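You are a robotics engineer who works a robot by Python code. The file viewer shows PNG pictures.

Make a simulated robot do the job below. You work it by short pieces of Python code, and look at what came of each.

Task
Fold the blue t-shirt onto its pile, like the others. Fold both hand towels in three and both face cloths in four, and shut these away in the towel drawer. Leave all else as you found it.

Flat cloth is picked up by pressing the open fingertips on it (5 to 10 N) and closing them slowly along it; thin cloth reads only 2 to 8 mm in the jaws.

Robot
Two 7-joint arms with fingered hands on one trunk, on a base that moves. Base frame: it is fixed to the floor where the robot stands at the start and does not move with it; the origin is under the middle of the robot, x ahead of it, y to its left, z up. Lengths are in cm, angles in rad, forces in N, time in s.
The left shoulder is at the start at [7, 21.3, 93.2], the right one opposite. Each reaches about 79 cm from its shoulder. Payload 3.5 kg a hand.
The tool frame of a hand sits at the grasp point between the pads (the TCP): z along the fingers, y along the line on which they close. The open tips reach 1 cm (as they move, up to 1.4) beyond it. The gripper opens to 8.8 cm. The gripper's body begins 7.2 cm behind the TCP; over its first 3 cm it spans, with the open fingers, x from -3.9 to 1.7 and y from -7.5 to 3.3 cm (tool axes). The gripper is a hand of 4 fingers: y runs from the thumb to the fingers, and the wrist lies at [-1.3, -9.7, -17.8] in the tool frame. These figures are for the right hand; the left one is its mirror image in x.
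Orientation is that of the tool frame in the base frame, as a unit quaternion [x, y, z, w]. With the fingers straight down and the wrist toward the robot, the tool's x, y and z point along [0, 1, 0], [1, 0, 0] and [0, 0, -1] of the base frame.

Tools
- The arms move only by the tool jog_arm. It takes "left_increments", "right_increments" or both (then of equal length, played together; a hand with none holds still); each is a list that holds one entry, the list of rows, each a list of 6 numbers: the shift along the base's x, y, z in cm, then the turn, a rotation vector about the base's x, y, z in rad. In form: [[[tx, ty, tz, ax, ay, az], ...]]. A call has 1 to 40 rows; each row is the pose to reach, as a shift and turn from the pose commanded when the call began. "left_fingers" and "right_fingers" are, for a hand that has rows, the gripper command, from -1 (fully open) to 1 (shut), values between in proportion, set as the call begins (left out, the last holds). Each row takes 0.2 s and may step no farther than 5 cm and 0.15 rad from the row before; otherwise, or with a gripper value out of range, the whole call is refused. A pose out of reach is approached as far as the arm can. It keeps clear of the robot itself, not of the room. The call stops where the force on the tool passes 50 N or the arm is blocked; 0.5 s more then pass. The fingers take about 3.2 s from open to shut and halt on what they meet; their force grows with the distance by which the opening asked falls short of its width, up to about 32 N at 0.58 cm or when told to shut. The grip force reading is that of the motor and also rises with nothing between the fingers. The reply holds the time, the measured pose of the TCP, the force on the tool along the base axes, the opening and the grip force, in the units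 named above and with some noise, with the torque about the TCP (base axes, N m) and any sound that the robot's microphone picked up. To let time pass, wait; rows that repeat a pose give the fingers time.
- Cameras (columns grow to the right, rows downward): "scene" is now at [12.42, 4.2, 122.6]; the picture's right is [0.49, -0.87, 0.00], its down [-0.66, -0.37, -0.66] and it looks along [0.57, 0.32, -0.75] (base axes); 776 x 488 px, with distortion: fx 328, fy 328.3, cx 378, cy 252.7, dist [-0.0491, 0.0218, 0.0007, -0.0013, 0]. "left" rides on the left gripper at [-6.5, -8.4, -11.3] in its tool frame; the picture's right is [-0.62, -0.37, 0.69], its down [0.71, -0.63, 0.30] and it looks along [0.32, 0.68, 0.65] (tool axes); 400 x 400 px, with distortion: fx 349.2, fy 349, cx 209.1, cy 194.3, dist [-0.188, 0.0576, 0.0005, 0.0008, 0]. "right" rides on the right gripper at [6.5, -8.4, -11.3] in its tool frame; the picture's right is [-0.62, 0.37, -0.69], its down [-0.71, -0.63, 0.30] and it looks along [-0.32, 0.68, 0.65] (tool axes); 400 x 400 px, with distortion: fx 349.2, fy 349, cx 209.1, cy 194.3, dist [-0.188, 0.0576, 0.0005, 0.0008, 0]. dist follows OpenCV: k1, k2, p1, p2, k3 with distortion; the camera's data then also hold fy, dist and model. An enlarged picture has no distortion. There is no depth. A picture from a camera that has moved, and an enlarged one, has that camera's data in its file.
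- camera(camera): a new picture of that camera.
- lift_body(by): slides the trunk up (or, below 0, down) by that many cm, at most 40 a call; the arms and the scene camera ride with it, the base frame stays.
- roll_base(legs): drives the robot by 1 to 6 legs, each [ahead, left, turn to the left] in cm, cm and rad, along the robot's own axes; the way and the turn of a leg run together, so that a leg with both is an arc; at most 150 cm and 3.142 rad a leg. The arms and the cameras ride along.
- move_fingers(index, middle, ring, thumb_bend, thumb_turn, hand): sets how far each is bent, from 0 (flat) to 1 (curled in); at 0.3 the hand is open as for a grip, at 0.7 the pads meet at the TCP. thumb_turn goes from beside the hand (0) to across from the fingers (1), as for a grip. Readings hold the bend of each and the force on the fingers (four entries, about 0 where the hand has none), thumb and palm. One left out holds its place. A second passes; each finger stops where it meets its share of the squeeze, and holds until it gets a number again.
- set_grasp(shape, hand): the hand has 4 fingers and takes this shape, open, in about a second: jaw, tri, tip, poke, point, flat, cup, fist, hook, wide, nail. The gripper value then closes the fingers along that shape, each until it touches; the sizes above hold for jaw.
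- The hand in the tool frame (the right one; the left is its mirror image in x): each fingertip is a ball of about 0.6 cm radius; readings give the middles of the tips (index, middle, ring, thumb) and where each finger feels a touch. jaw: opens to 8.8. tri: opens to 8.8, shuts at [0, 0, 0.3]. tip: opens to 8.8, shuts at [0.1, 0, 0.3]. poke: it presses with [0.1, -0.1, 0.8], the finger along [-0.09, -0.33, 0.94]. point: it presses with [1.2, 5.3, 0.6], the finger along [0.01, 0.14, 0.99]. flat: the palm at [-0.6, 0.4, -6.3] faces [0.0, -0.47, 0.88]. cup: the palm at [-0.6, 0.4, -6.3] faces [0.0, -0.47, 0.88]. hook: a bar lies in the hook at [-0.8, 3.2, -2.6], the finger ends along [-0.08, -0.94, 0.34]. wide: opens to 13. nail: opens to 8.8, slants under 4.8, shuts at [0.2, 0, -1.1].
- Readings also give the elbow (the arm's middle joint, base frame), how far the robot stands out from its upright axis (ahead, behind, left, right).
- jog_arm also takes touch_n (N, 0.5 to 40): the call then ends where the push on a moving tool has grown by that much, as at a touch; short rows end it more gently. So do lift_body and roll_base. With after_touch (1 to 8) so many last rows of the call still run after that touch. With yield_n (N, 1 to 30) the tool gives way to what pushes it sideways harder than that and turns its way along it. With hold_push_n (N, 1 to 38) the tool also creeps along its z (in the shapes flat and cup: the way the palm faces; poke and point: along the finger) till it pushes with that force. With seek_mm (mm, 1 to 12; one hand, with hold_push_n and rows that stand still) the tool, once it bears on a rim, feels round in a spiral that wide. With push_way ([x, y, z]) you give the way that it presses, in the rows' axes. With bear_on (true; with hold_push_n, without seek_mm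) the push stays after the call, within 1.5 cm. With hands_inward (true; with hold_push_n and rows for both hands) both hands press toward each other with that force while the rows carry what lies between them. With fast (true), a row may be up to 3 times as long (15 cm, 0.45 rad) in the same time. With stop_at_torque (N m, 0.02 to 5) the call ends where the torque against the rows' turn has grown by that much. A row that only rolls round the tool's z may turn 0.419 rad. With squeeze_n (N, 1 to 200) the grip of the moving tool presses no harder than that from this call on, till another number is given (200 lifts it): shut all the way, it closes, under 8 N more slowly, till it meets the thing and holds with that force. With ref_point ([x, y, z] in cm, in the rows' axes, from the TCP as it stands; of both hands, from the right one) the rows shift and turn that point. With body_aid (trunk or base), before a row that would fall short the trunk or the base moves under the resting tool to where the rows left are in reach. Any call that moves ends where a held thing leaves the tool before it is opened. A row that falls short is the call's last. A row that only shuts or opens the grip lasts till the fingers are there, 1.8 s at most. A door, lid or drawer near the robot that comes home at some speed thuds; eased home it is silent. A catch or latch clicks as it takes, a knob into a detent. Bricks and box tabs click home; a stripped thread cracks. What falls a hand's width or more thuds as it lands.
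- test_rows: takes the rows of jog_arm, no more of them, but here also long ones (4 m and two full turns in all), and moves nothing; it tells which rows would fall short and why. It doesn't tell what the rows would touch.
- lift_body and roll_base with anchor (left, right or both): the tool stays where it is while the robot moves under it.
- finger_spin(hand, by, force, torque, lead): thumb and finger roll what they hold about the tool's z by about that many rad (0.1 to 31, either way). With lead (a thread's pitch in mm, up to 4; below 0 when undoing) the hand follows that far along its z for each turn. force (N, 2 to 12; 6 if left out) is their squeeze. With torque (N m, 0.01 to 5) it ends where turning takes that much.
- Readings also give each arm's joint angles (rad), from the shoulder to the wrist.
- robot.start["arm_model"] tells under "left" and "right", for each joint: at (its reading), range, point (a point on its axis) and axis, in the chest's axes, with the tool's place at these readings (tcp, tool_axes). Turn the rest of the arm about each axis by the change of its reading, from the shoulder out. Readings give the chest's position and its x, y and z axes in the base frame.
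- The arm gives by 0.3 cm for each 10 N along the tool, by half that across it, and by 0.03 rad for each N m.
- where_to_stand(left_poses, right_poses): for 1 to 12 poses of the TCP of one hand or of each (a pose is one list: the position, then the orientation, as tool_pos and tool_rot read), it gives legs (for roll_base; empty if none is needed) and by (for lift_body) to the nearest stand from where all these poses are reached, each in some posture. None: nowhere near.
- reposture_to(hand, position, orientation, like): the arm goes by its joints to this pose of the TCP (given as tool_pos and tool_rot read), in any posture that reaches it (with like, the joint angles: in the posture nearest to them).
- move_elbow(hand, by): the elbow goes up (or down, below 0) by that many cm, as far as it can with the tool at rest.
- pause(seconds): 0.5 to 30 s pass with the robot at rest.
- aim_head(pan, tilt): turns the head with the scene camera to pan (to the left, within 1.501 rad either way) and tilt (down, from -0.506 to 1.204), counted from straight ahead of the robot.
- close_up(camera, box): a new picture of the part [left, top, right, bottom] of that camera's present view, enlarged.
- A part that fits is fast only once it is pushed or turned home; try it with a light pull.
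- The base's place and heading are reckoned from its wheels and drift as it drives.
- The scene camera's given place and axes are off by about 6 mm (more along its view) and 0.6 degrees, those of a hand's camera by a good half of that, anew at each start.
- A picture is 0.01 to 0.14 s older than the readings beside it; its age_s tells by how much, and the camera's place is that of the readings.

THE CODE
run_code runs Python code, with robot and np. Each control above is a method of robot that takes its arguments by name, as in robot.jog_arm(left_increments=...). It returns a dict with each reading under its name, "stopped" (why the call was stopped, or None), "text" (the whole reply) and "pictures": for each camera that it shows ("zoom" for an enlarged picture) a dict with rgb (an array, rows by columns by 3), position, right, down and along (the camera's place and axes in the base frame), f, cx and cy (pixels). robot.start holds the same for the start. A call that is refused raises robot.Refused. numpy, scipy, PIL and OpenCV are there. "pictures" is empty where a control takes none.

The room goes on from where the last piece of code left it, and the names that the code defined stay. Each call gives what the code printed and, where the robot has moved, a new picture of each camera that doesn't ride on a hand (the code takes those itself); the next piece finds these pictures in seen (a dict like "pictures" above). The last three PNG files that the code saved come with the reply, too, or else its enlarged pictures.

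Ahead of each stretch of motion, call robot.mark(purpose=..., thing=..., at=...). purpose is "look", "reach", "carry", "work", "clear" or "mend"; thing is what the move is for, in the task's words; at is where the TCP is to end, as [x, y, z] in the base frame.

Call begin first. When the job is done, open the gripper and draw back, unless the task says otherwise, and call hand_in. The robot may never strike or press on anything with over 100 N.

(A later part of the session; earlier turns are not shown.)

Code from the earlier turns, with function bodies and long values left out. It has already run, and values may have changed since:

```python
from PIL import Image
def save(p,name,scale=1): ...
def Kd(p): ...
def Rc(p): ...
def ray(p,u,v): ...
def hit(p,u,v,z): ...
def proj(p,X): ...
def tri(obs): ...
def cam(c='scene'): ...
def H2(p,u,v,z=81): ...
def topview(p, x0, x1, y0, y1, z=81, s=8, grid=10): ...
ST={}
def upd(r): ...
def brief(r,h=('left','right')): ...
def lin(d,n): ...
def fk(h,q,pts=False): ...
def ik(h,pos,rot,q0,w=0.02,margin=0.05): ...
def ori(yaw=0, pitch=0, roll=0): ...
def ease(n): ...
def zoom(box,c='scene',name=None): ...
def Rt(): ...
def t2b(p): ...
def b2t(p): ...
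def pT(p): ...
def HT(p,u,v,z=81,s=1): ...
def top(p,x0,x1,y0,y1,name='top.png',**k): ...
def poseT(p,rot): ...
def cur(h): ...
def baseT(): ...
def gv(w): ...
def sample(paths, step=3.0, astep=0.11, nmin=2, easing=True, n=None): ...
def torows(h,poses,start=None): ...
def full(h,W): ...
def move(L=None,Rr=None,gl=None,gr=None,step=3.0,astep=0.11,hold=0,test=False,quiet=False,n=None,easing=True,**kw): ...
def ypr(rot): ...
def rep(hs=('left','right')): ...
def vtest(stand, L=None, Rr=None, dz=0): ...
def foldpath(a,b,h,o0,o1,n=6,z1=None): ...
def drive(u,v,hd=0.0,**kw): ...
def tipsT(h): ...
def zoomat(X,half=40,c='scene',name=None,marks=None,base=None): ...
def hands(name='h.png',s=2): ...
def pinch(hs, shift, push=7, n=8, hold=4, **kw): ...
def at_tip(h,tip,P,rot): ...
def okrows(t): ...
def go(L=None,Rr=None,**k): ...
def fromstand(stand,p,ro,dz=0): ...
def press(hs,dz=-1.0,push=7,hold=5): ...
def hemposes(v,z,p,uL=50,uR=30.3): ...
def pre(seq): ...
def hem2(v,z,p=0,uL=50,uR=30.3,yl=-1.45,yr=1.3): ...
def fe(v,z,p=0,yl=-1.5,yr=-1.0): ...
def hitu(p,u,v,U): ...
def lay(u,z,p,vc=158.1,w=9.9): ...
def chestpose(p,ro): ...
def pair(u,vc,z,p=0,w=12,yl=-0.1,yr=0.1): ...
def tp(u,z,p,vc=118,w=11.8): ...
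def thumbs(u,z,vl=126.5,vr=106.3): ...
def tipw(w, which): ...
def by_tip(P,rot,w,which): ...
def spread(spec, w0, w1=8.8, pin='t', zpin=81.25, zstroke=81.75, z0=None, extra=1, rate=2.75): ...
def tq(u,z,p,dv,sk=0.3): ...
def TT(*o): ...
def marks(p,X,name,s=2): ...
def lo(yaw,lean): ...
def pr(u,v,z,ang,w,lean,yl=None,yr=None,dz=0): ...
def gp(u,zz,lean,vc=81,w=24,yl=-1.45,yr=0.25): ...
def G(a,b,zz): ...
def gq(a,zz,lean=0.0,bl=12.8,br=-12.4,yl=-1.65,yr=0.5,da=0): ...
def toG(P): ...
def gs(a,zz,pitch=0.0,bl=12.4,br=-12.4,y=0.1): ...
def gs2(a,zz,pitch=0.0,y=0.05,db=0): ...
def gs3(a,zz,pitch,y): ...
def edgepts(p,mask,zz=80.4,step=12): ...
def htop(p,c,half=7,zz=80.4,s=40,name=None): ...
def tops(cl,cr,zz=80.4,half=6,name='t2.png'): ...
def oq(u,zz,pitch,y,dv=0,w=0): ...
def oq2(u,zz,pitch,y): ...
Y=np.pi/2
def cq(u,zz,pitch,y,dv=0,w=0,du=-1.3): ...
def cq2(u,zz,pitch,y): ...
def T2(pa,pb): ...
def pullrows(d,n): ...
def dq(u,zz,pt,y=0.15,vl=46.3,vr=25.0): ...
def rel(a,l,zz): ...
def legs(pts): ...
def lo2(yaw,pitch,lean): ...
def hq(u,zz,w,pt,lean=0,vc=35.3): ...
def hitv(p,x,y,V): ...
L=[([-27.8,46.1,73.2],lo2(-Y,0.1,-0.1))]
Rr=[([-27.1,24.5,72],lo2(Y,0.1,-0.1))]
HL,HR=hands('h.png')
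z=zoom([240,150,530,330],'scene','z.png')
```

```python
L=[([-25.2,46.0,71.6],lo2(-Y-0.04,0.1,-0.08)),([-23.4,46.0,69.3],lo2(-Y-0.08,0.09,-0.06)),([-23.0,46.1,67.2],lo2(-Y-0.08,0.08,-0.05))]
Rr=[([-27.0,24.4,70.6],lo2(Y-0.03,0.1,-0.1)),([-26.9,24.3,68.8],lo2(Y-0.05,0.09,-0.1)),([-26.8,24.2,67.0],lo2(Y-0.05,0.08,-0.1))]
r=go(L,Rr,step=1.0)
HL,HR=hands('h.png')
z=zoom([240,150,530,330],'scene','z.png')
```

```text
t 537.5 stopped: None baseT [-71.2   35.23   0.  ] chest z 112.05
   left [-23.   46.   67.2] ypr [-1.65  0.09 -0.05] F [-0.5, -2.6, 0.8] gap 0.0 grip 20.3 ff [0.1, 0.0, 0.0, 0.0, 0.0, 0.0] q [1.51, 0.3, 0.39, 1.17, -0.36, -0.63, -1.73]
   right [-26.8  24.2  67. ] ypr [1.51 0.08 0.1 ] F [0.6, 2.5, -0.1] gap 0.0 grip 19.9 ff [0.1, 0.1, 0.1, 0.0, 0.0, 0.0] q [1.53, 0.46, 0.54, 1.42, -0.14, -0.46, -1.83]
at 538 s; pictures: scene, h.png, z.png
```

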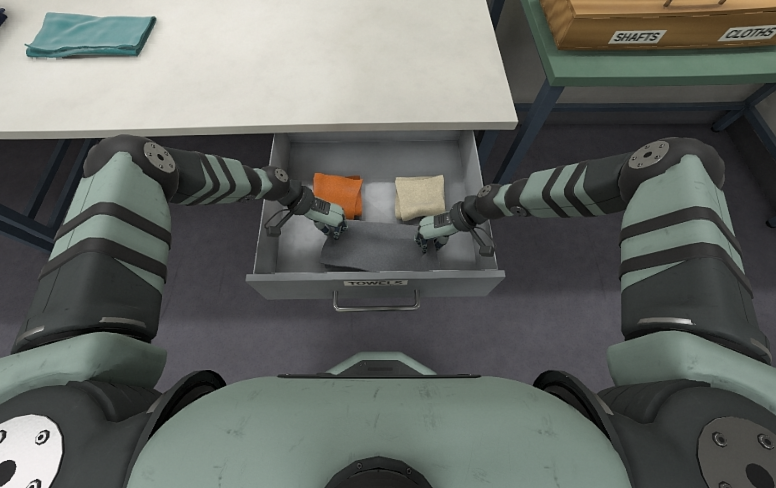

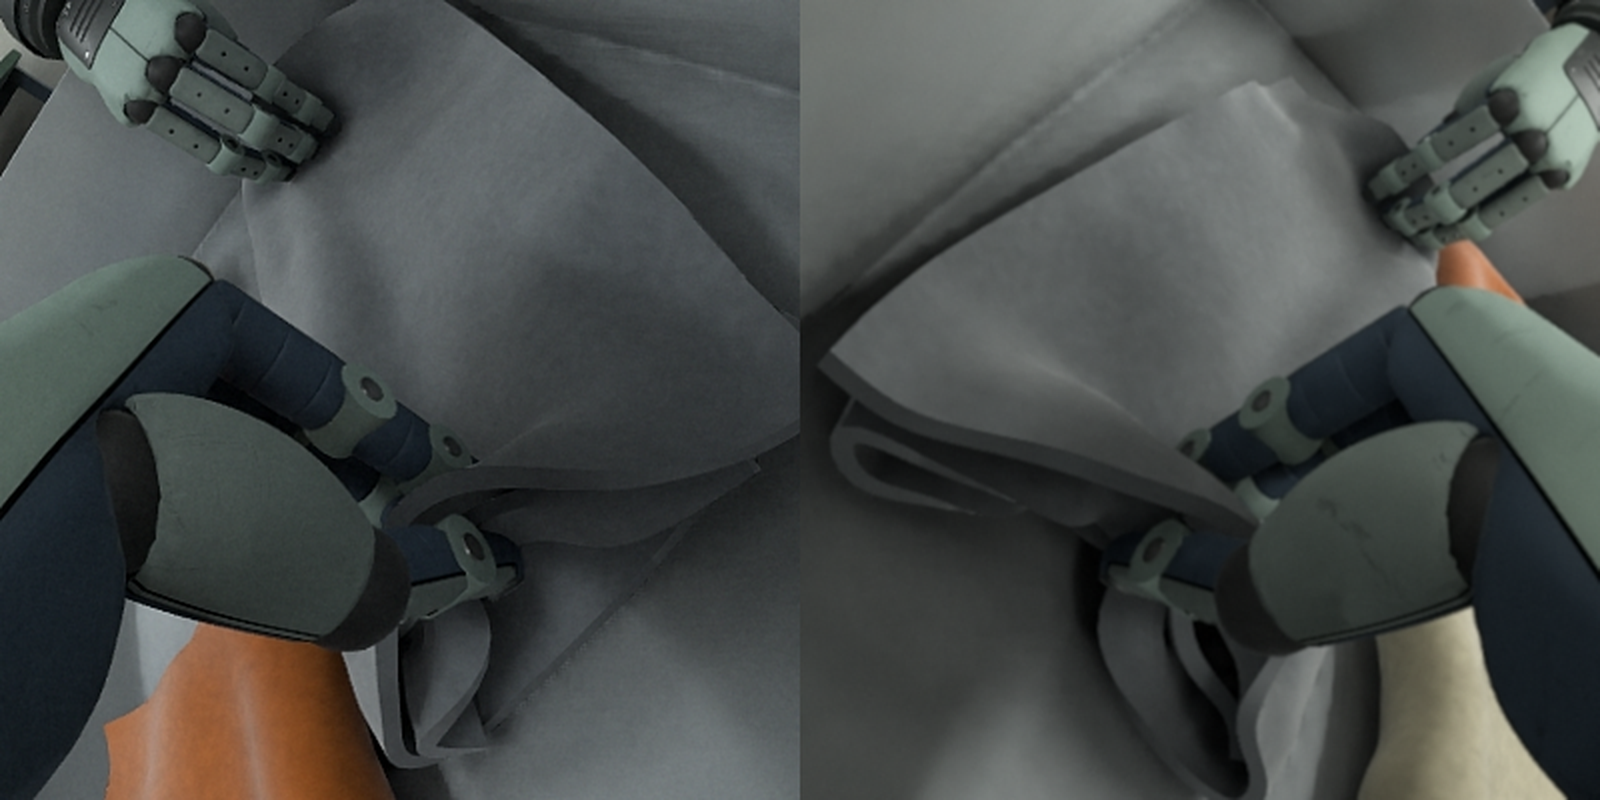

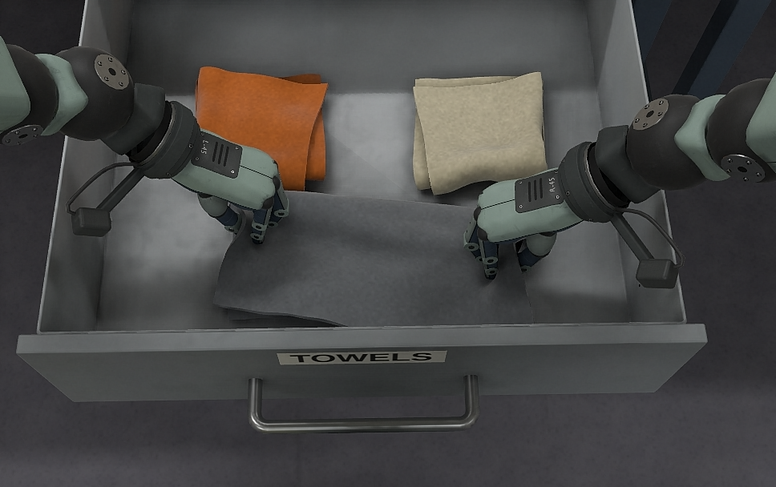

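```python
z1=zoom([160,280,280,400],'left','z1.png')
robot.mark(purpose='clear',thing='grey hand towel',at=list(t2b([-25,48.5,72])))
L=[([-23.0,46.2,66.9],lo2(-Y-0.08,0.06,-0.05)),([-23.0,47.2,67.2],lo2(-Y-0.08,0.03,-0.05)),([-23.2,48.2,68.4],lo2(-Y-0.08,0.0,-0.05)),([-24.5,48.3,71.5],lo2(-Y-0.08,0.03,-0.06))]
r=go(L=L,gl=gv(4.2),n=10,easing=False)
HL,HR=hands('h.png')
z=zoom([270,180,480,290],'scene','z.png')
```

```text
t 539.9 stopped: None baseT [-71.2   35.23   0.  ] chest z 112.04
   left [-24.5  48.5  71.5] ypr [-1.64  0.03 -0.06] F [0.2, -0.2, -0.2] gap 4.26 grip 0.0 ff [0.0, 0.1, 0.1, 0.1, 0.0, 0.0] q [1.72, 0.34, 0.3, 1.42, -0.32, -0.56, -1.74]
at 540 s; pictures: scene, z1.png, h.png, z.png
```

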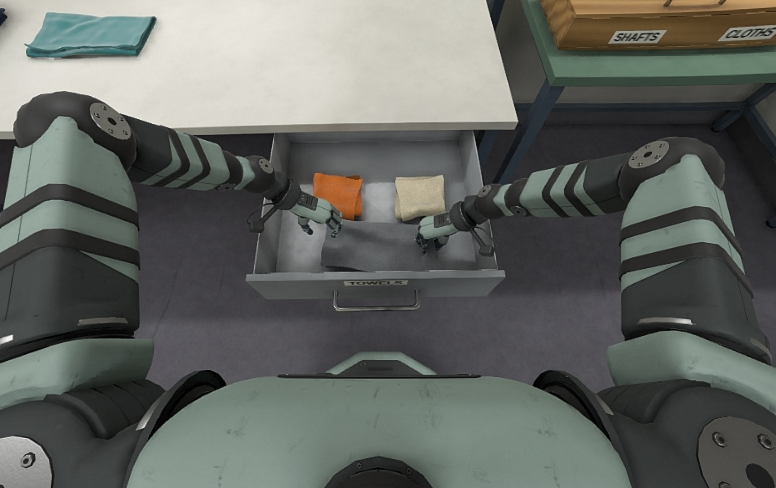

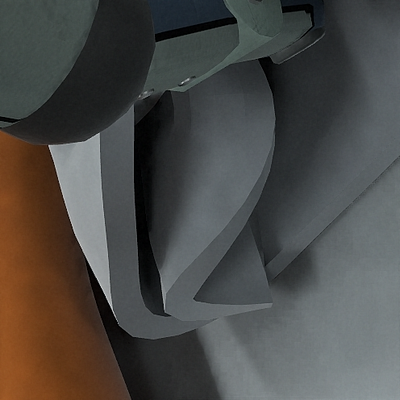

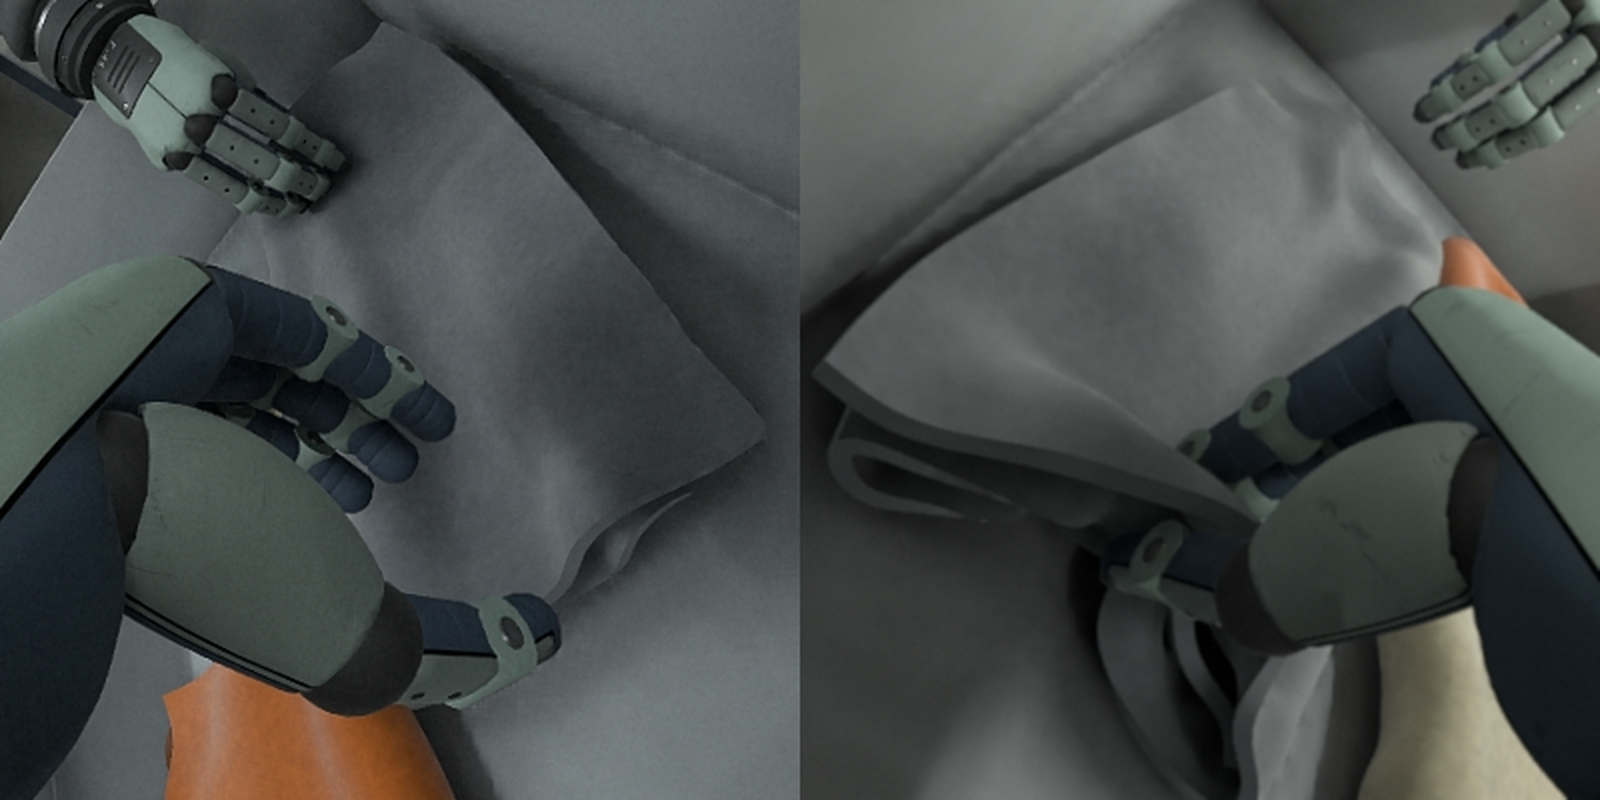

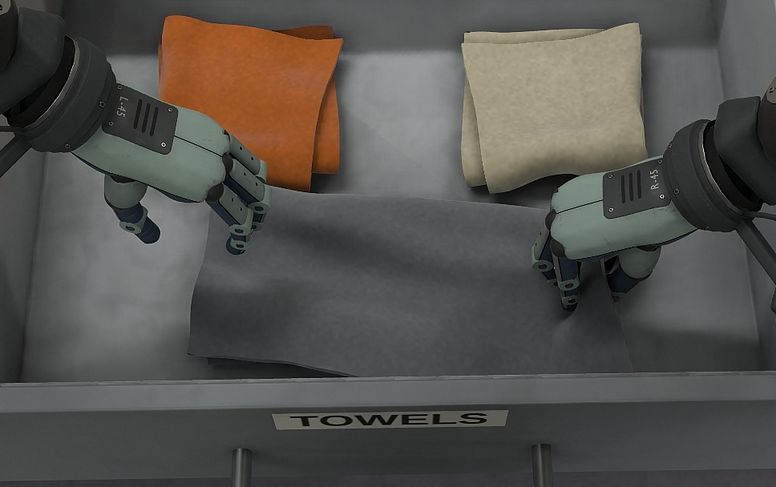

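```python
print('hem',[HT(z,*p,65.7).tolist() for p in [(189,354),(290,364),(350,376)]],'far',[HT(z,*p,67).tolist() for p in [(212,190),(290,188),(400,197),(540,208)]])
print('L cam hem',[HT(HL,*p,65.7,2).tolist() for p in [(765,428),(690,342),(560,180),(440,50),(382,22)]],'near fold',HT(HL,690,495,64.8,2))
print('R cam hem',[HT(HR,*p,66.3,2).tolist() for p in [(18,368),(130,255),(300,152),(440,87)]],'near fold',HT(HR,32,460,65,2))
z1=zoom([240,190,400,350],'left','z1.png')
z2=zoom([130,240,290,400],'right','z2.png')
z3=zoom([200,20,400,200],'right','z3.png')
```

```text
hem [[-30.1, 49.1, 65.7], [-30.8, 42.4, 65.7], [-31.6, 38.5, 65.7]] far [[-18.5, 48.2, 67.0], [-18.3, 42.8, 67.0], [-19.0, 35.3, 67.0], [-19.8, 25.7, 67.0]]
L cam hem [[-30.6, 49.5, 65.7], [-31.0, 46.0, 65.7], [-32.8, 37.0, 65.7], [-35.4, 22.6, 65.7], [-35.5, 13.8, 65.7]] near fold [-27.9  48.9  64.8]
R cam hem [[-34.6, 21.9, 66.3], [-34.7, 25.7, 66.3], [-33.8, 33.1, 66.3], [-31.8, 44.2, 66.3]] near fold [-33.4  21.2  65. ]
at 540 s; pictures: z1.png, z2.png, z3.png
```

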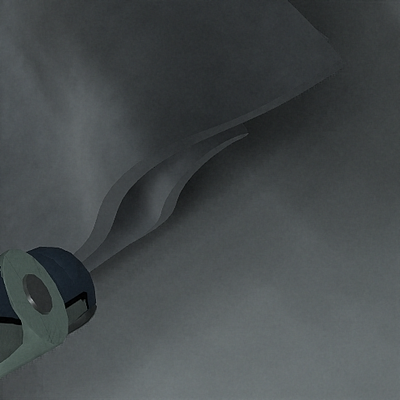

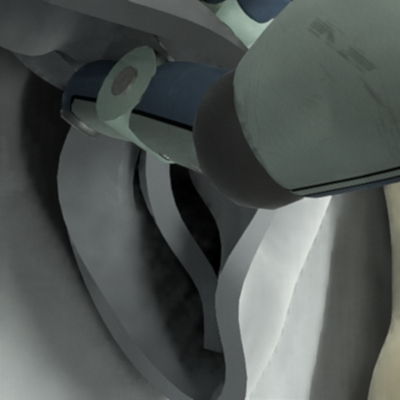

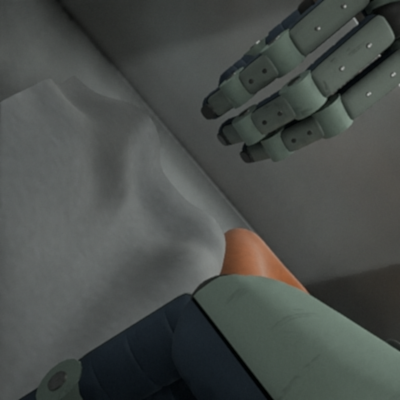

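```python
def enh(zz,name,g=0.6):
    im=zz['rgb'].astype(float); lo_,hi_=np.percentile(im,[0.5,97]); im=np.clip((im-lo_)/(hi_-lo_),0,1)**g*255
    Image.fromarray(im.astype(np.uint8)).resize((int(im.shape[1]*(2 if im.shape[1]<500 else 1)),int(im.shape[0]*(2 if im.shape[1]<500 else 1))),Image.LANCZOS).save(name)
z1=zoom([310,235,380,280],'scene','z1.png'); enh(z1,'z1.png')
z2=zoom([240,150,400,330],'left','z2.png'); enh(z2,'z2.png')
z3=zoom([140,20,320,150],'right','z3.png'); enh(z3,'z3.png')
```

```text
at 540 s; pictures: z1.png, z2.png, z3.png
```

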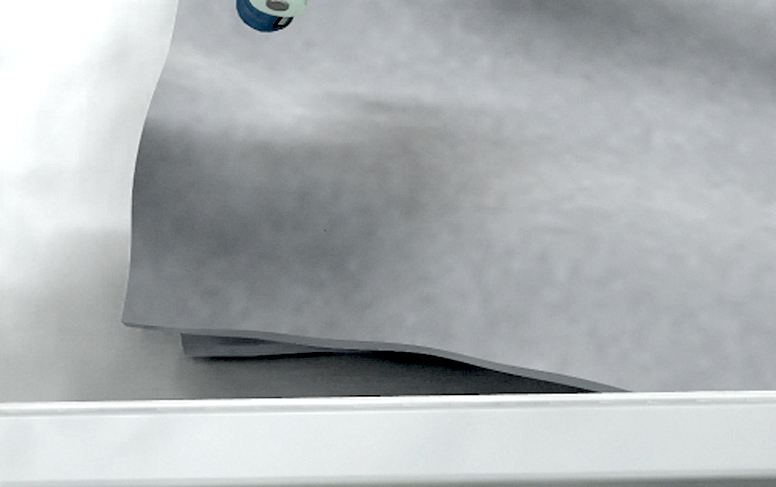

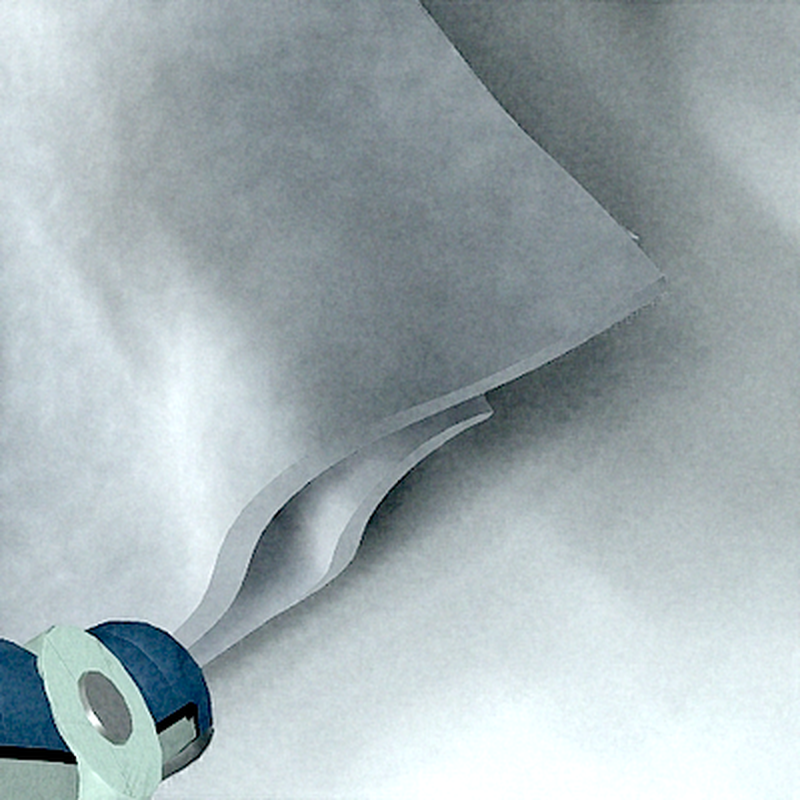

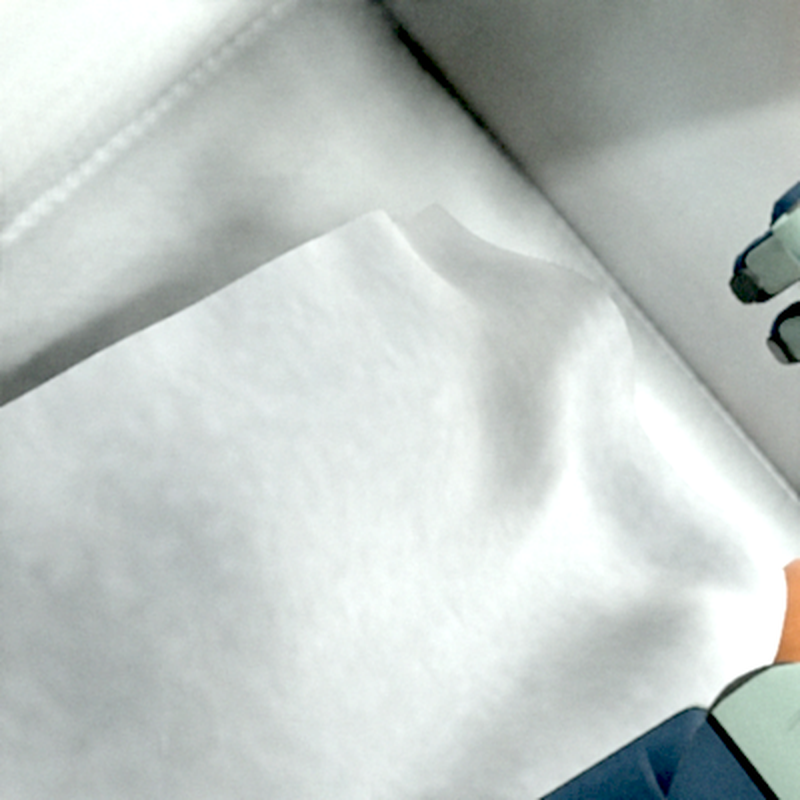

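```python
rep()
S=cam('scene')
from PIL import Image
Image.fromarray(S['rgb']).resize((1552,976),Image.LANCZOS).save('s.png')
HL,HR=hands('h.png')
```

```text
t 539.9 stopped: None baseT [-71.2   35.23   0.  ] chest z 112.04
   left [-24.5  48.5  71.5] ypr [-1.64  0.03 -0.06] F [0.2, -0.2, -0.2] gap 4.26 grip 0.0 ff [0.0, 0.1, 0.1, 0.1, 0.0, 0.0] q [1.72, 0.34, 0.3, 1.42, -0.32, -0.56, -1.74]
   right [-26.8  24.2  67.1] ypr [1.51 0.08 0.1 ] F [0.3, -0.1, -0.3] gap 0.0 grip 19.9 ff [0.1, 0.0, 0.0, 0.0, 0.0, 0.0] q [1.53, 0.46, 0.54, 1.42, -0.14, -0.46, -1.83]
at 540 s; pictures: s.png, h.png
```

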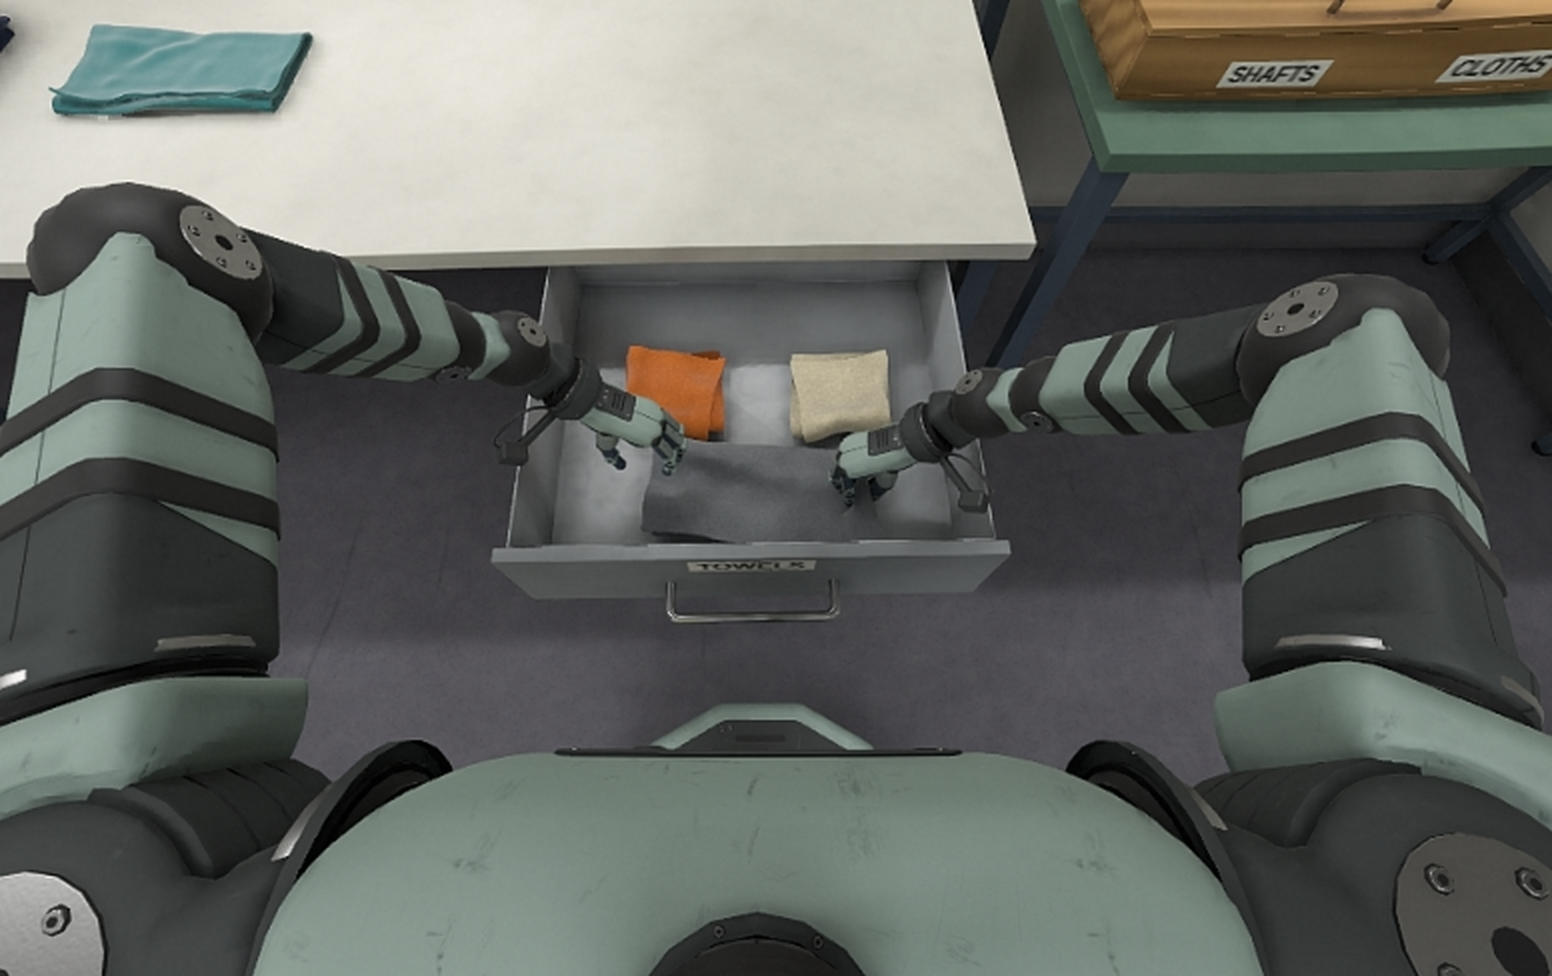

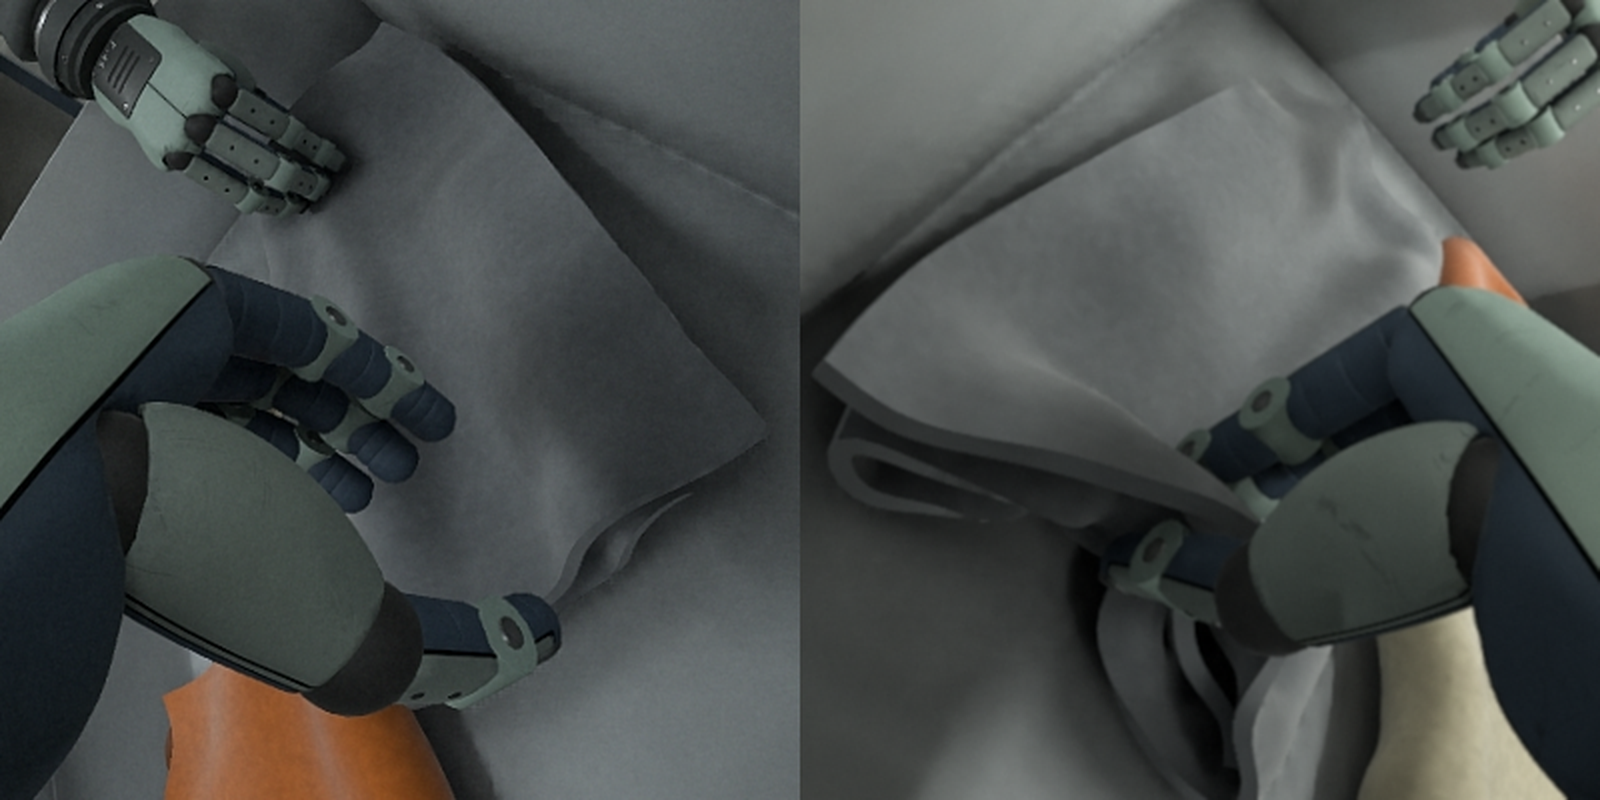

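```python
z=zoom([290,190,470,300],'scene'); enh(z,'z1.png')
z2=zoom([230,150,400,360],'left'); enh(z2,'z2.png')
z3=zoom([150,0,400,250],'right'); enh(z3,'z3.png')
print(tipsT('left').round(1)); print(tipsT('right').round(1))
print(pT(HL)['position'],pT(HR)['position'])
```

```text
[[-25.2  45.9  71.3]
 [-23.7  45.7  71.2]
 [-22.3  45.5  71.4]
 [-24.3  51.2  71.2]]
[[-27.5  24.7  66.8]
 [-26.1  24.5  66.7]
 [-24.6  24.   66.9]
 [-27.4  22.9  66.6]]
[-29.7   57.58  82.94] [-32.75  15.18  78.27]
at 540 s; pictures: z1.png, z2.png, z3.png
```

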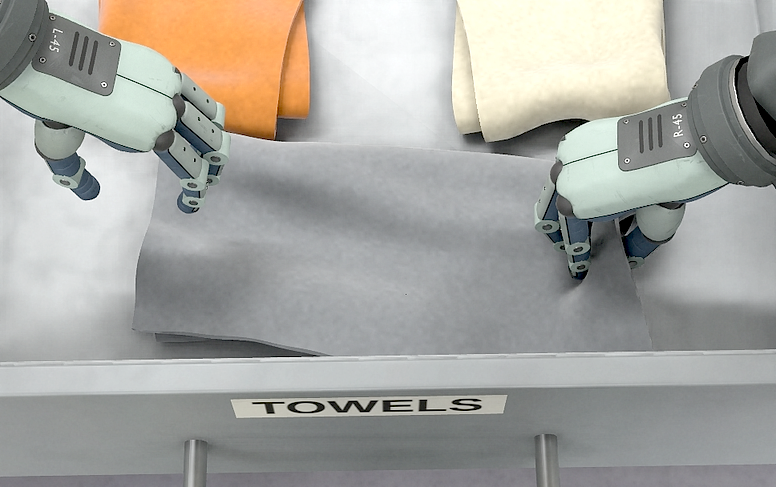

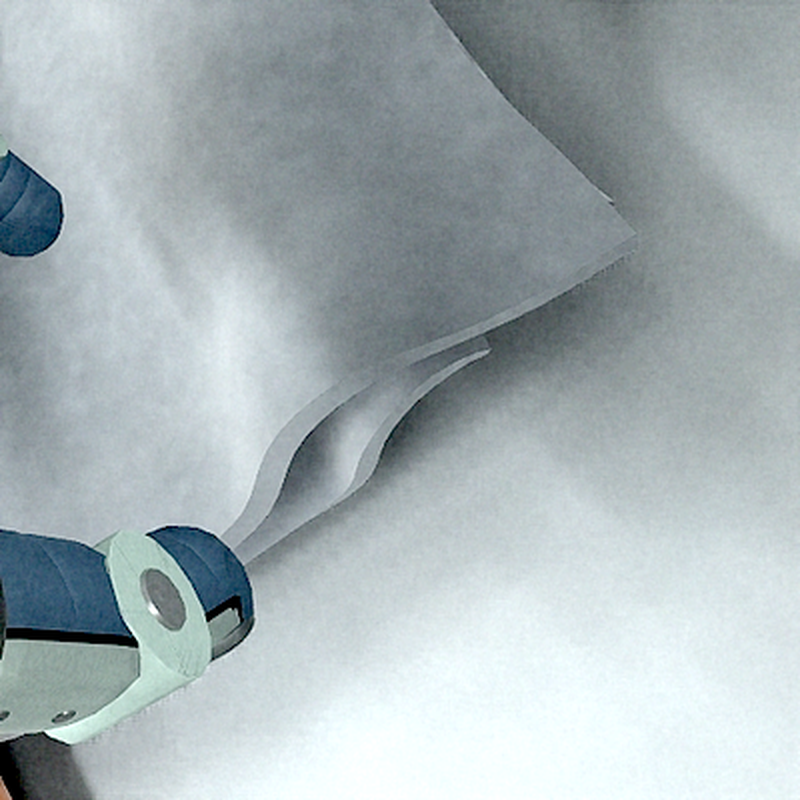

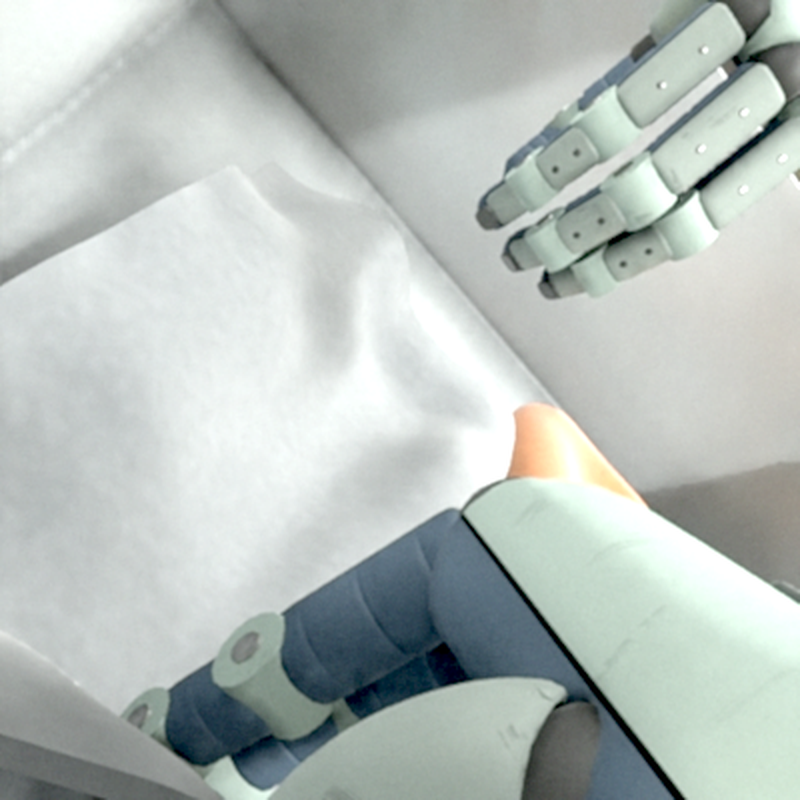

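```python
for nm,(x,y),zz in (('hem corner',(637,240),65.5),('kink',(490,350),64.4),('inner bump',(360,480),65.3),('top bump',(290,450),66.5),('merge',(240,555),65),('sliver',(612,202),64.6)):
    print(nm,[HT(z2,x,y,q).tolist() for q in (zz-0.7,zz,zz+0.7)])
for yaw,lean in((-1.65,-0.05),(-1.75,-0.1),(-1.8,-0.15)):
    ro=lo2(yaw,0.15,lean); print(yaw,lean,'cam off',(ro@np.array([-6.5,-8.4,-11.3])).round(1),'thumb',(ro@tipw(4.2,'t')).round(1),'f',(ro@tipw(4.2,'f')).round(1))
tops((-25,48),None,zz=65.3,half=8)
```

```text
hem corner [[-32.7, 55.7, 64.8], [-32.6, 55.7, 65.5], [-32.5, 55.8, 66.2]]
kink [[-29.0, 55.5, 63.7], [-29.0, 55.6, 64.4], [-29.1, 55.7, 65.1]]
inner bump [[-24.8, 56.0, 64.6], [-25.0, 56.1, 65.3], [-25.2, 56.2, 66.0]]
top bump [[-24.3, 55.0, 65.8], [-24.5, 55.1, 66.5], [-24.7, 55.2, 67.2]]
merge [[-21.0, 55.8, 64.3], [-21.4, 55.8, 65.0], [-21.7, 55.9, 65.7]]
sliver [[-33.2, 54.8, 63.9], [-33.1, 54.9, 64.6], [-33.0, 55.0, 65.3]]
-1.65 -0.05 cam off [-5.2 10.5 10.2] thumb [ 0.2  2.6 -0.7] f [-0.2 -2.7  0.1]
-1.75 -0.1 cam off [-3.6 11.  10.3] thumb [ 0.4  2.6 -0.7] f [-0.5 -2.7  0.2]
-1.8 -0.15 cam off [-2.5 11.2 10.4] thumb [ 0.5  2.6 -0.8] f [-0.6 -2.6  0.2]
at 540 s; pictures: t2.png
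```

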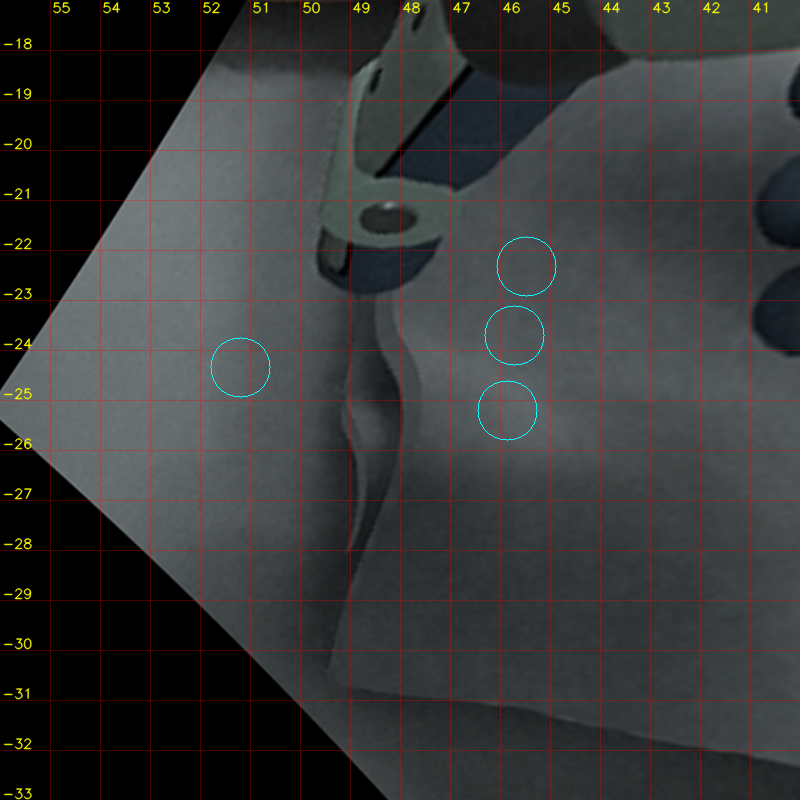

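```python
ro=lo2(-1.74,0.08,-0.08)
P=by_tip([-25.6,50.4,64.6],ro,4.2,'t'); print(P[0], P[0]+ro@np.array([-6.5,-8.4,-11.3]))
robot.mark(purpose='mend',thing='grey hand towel',at=list(t2b(P[0])))
go(L=[(P[0]+[0,0,1.3],ro)],step=1.5,touch_n=8)
press(['left'],dz=-0.8,push=5.5,hold=4)
print(tipsT('left').round(1))
HL,HR=hands('h.png')
```

```text
[-26.01  47.77  65.15] [-29.99  58.01  76.09]
t 542.3 stopped: None baseT [-71.2   35.23   0.  ] chest z 112.04
   left [-26.   47.8  66.5] ypr [-1.74  0.1  -0.08] F [0.1, -0.1, 0.6] gap 4.26 grip 0.0 ff [0.0, 0.0, 0.0, 0.1, 0.0, 0.0] q [1.52, 0.32, 0.33, 1.22, -0.41, -0.67, -1.79]
t 543.6 stopped: None baseT [-71.2   35.23   0.  ] chest z 112.04
   left [-26.1  47.7  65.6] ypr [-1.74  0.1  -0.08] F [-0.5, 0.3, 4.8] gap 4.22 grip 0.1 ff [0.0, 0.1, 0.0, 0.0, 0.0, 0.0] q [1.48, 0.32, 0.34, 1.18, -0.42, -0.68, -1.79]
  >> left_mean force: [-0.62, 0.36, 5.01]
  >> right_mean force: [0.36, -0.08, -0.19]
[[-27.   45.1  65.7]
 [-25.6  44.8  65.6]
 [-24.2  44.5  65.7]
 [-25.7  50.3  65.2]]
at 544 s; pictures: scene, h.png
```

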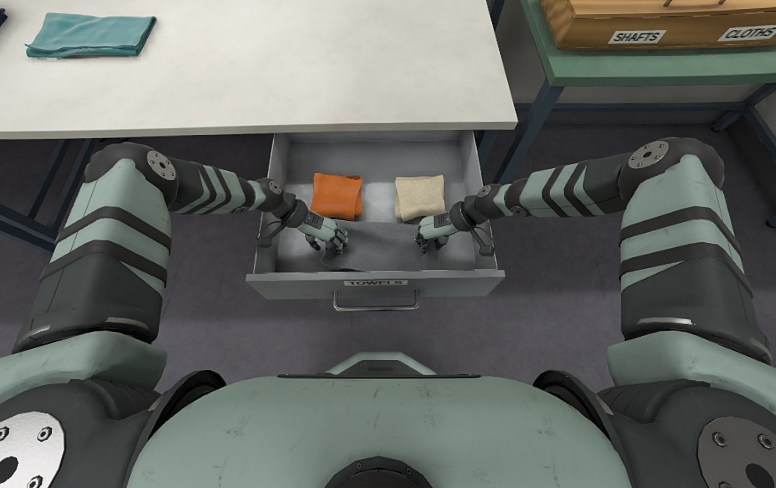

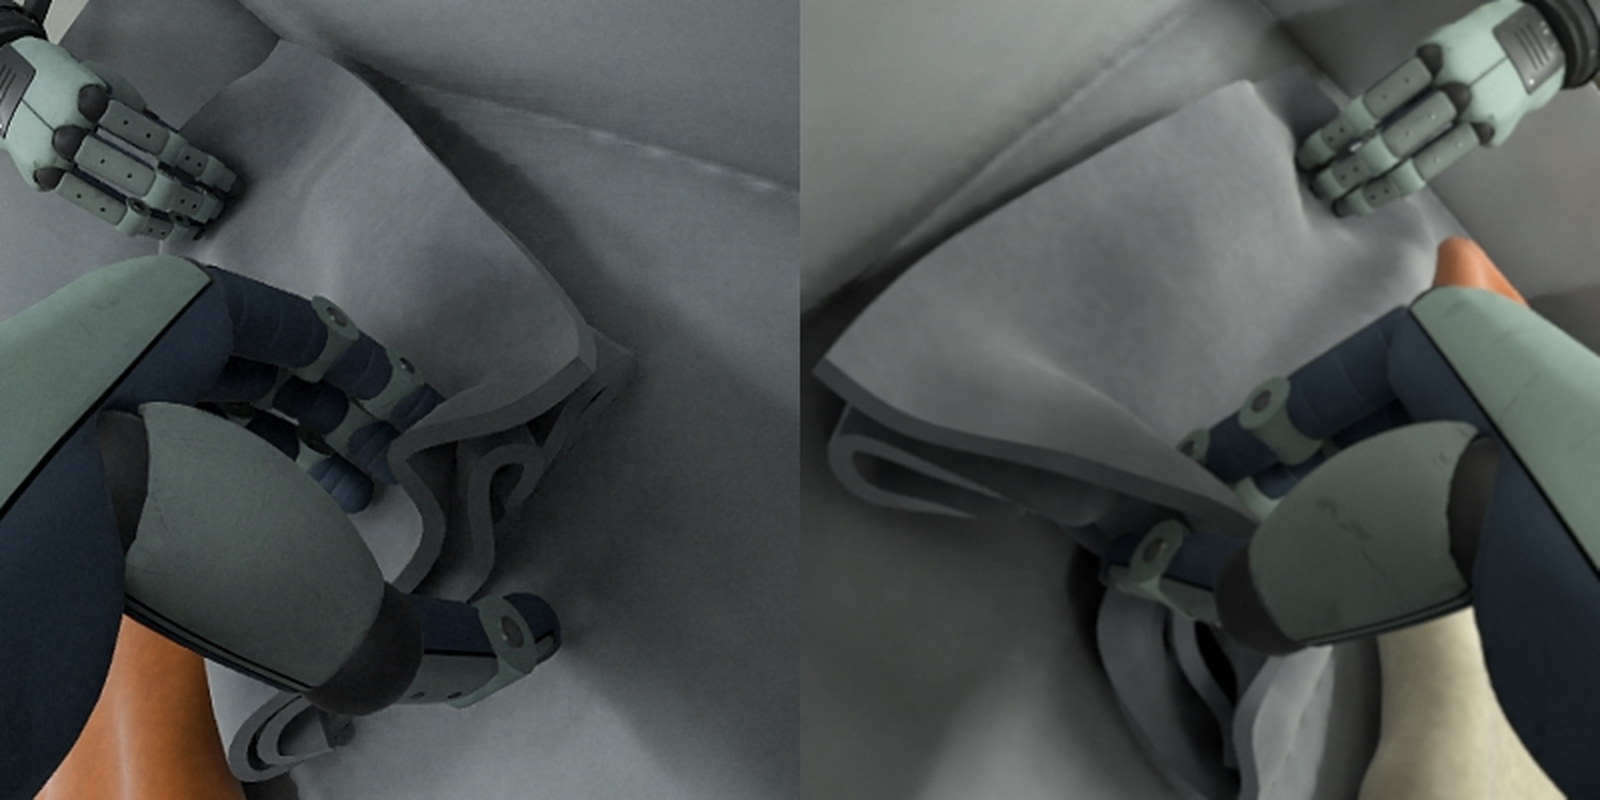

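```python
z2=zoom([160,140,340,320],'left'); enh(z2,'z2.png')
z3=zoom([90,280,210,400],'left'); enh(z3,'z3.png')
tops((-25,48),None,zz=64.8,half=8)
```

```text
at 544 s; pictures: z2.png, z3.png, t2.png
```

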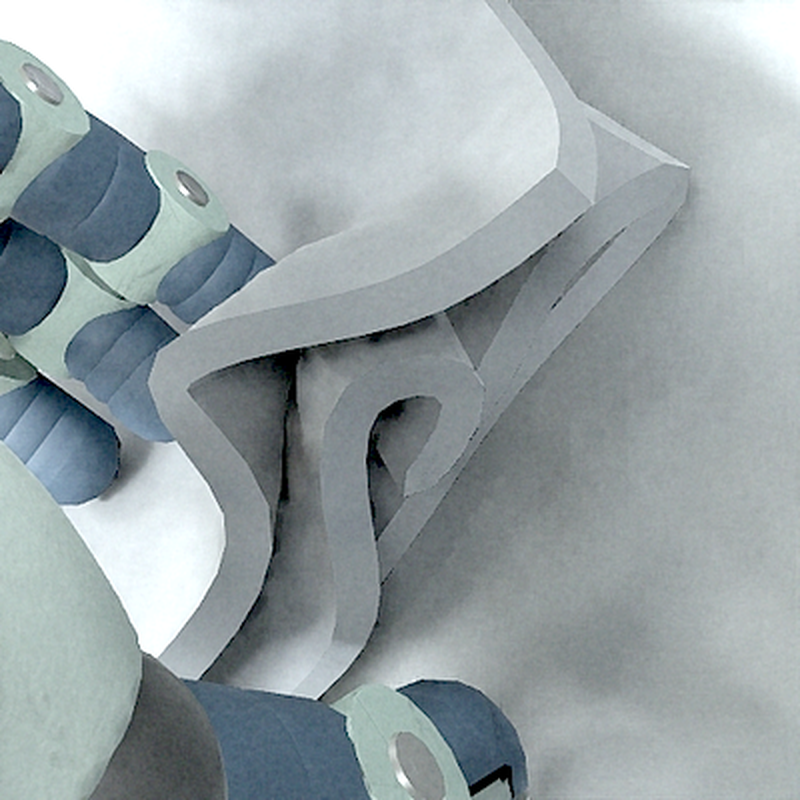

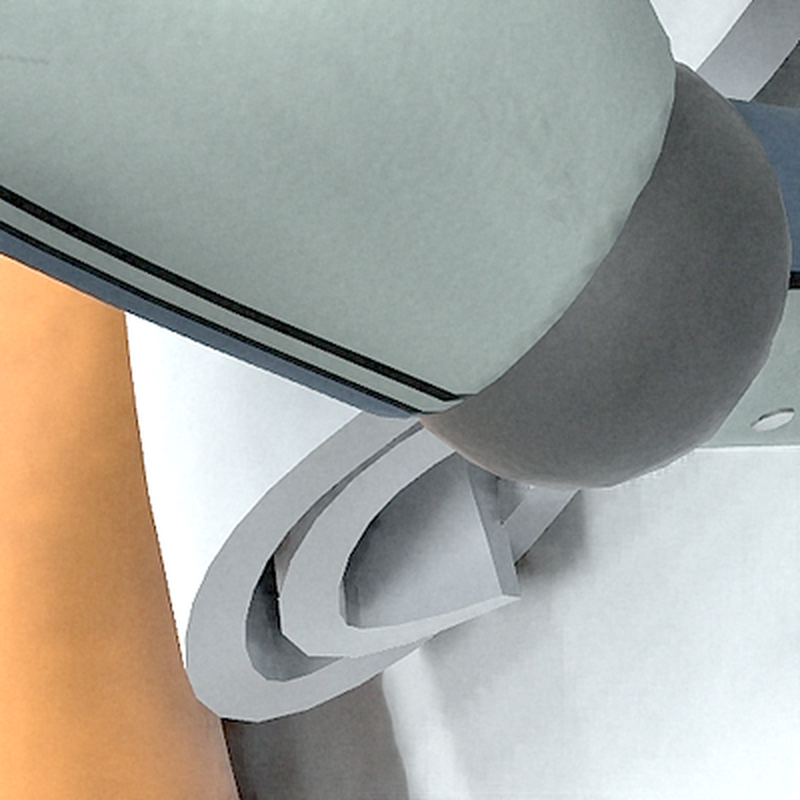

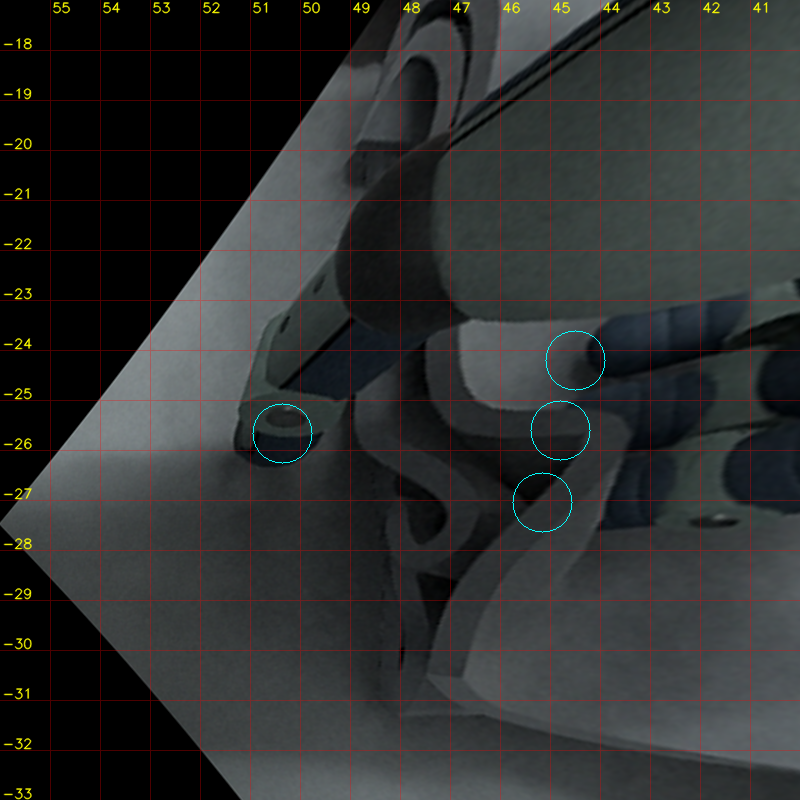

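```python
p,ro=cur('left')
ro2=lo2(-1.74,0.16,-0.08)
go(L=[(p+[-0.15,-0.9,-0.15],ro2)],gl=1,n=8,hold=5,easing=False,hold_push_n=5,squeeze_n=20)
print(np.round(ST['left_fingertips'],2)); print(tipsT('left').round(1))
HL,HR=hands('h.png')
z2=zoom([160,140,340,320],'left'); enh(z2,'z2.png')
```

```text
t 546.4 stopped: None baseT [-71.2   35.23   0.  ] chest z 112.04
   left [-26.1  46.6  65.9] ypr [-1.73  0.17 -0.08] F [0.8, -3.1, 6.5] gap 0.0 grip 20.2 ff [0.1, 0.0, 0.0, 0.0, 0.1, 0.0] q [1.44, 0.34, 0.38, 1.15, -0.46, -0.71, -1.78]
  >> left_mean force: [0.48, -2.74, 7.16]
  >> right_mean force: [0.43, 1.52, -0.26]
[[-0.54  0.61  0.38]
 [ 0.9   0.72  0.4 ]
 [ 2.43  0.12  0.06]
 [ 0.08 -0.79  0.2 ]]
[[-26.8  46.1  65.7]
 [-25.4  45.7  65.6]
 [-23.8  46.1  65.7]
 [-26.   47.3  65.6]]
at 546 s; pictures: scene, h.png, z2.png
```

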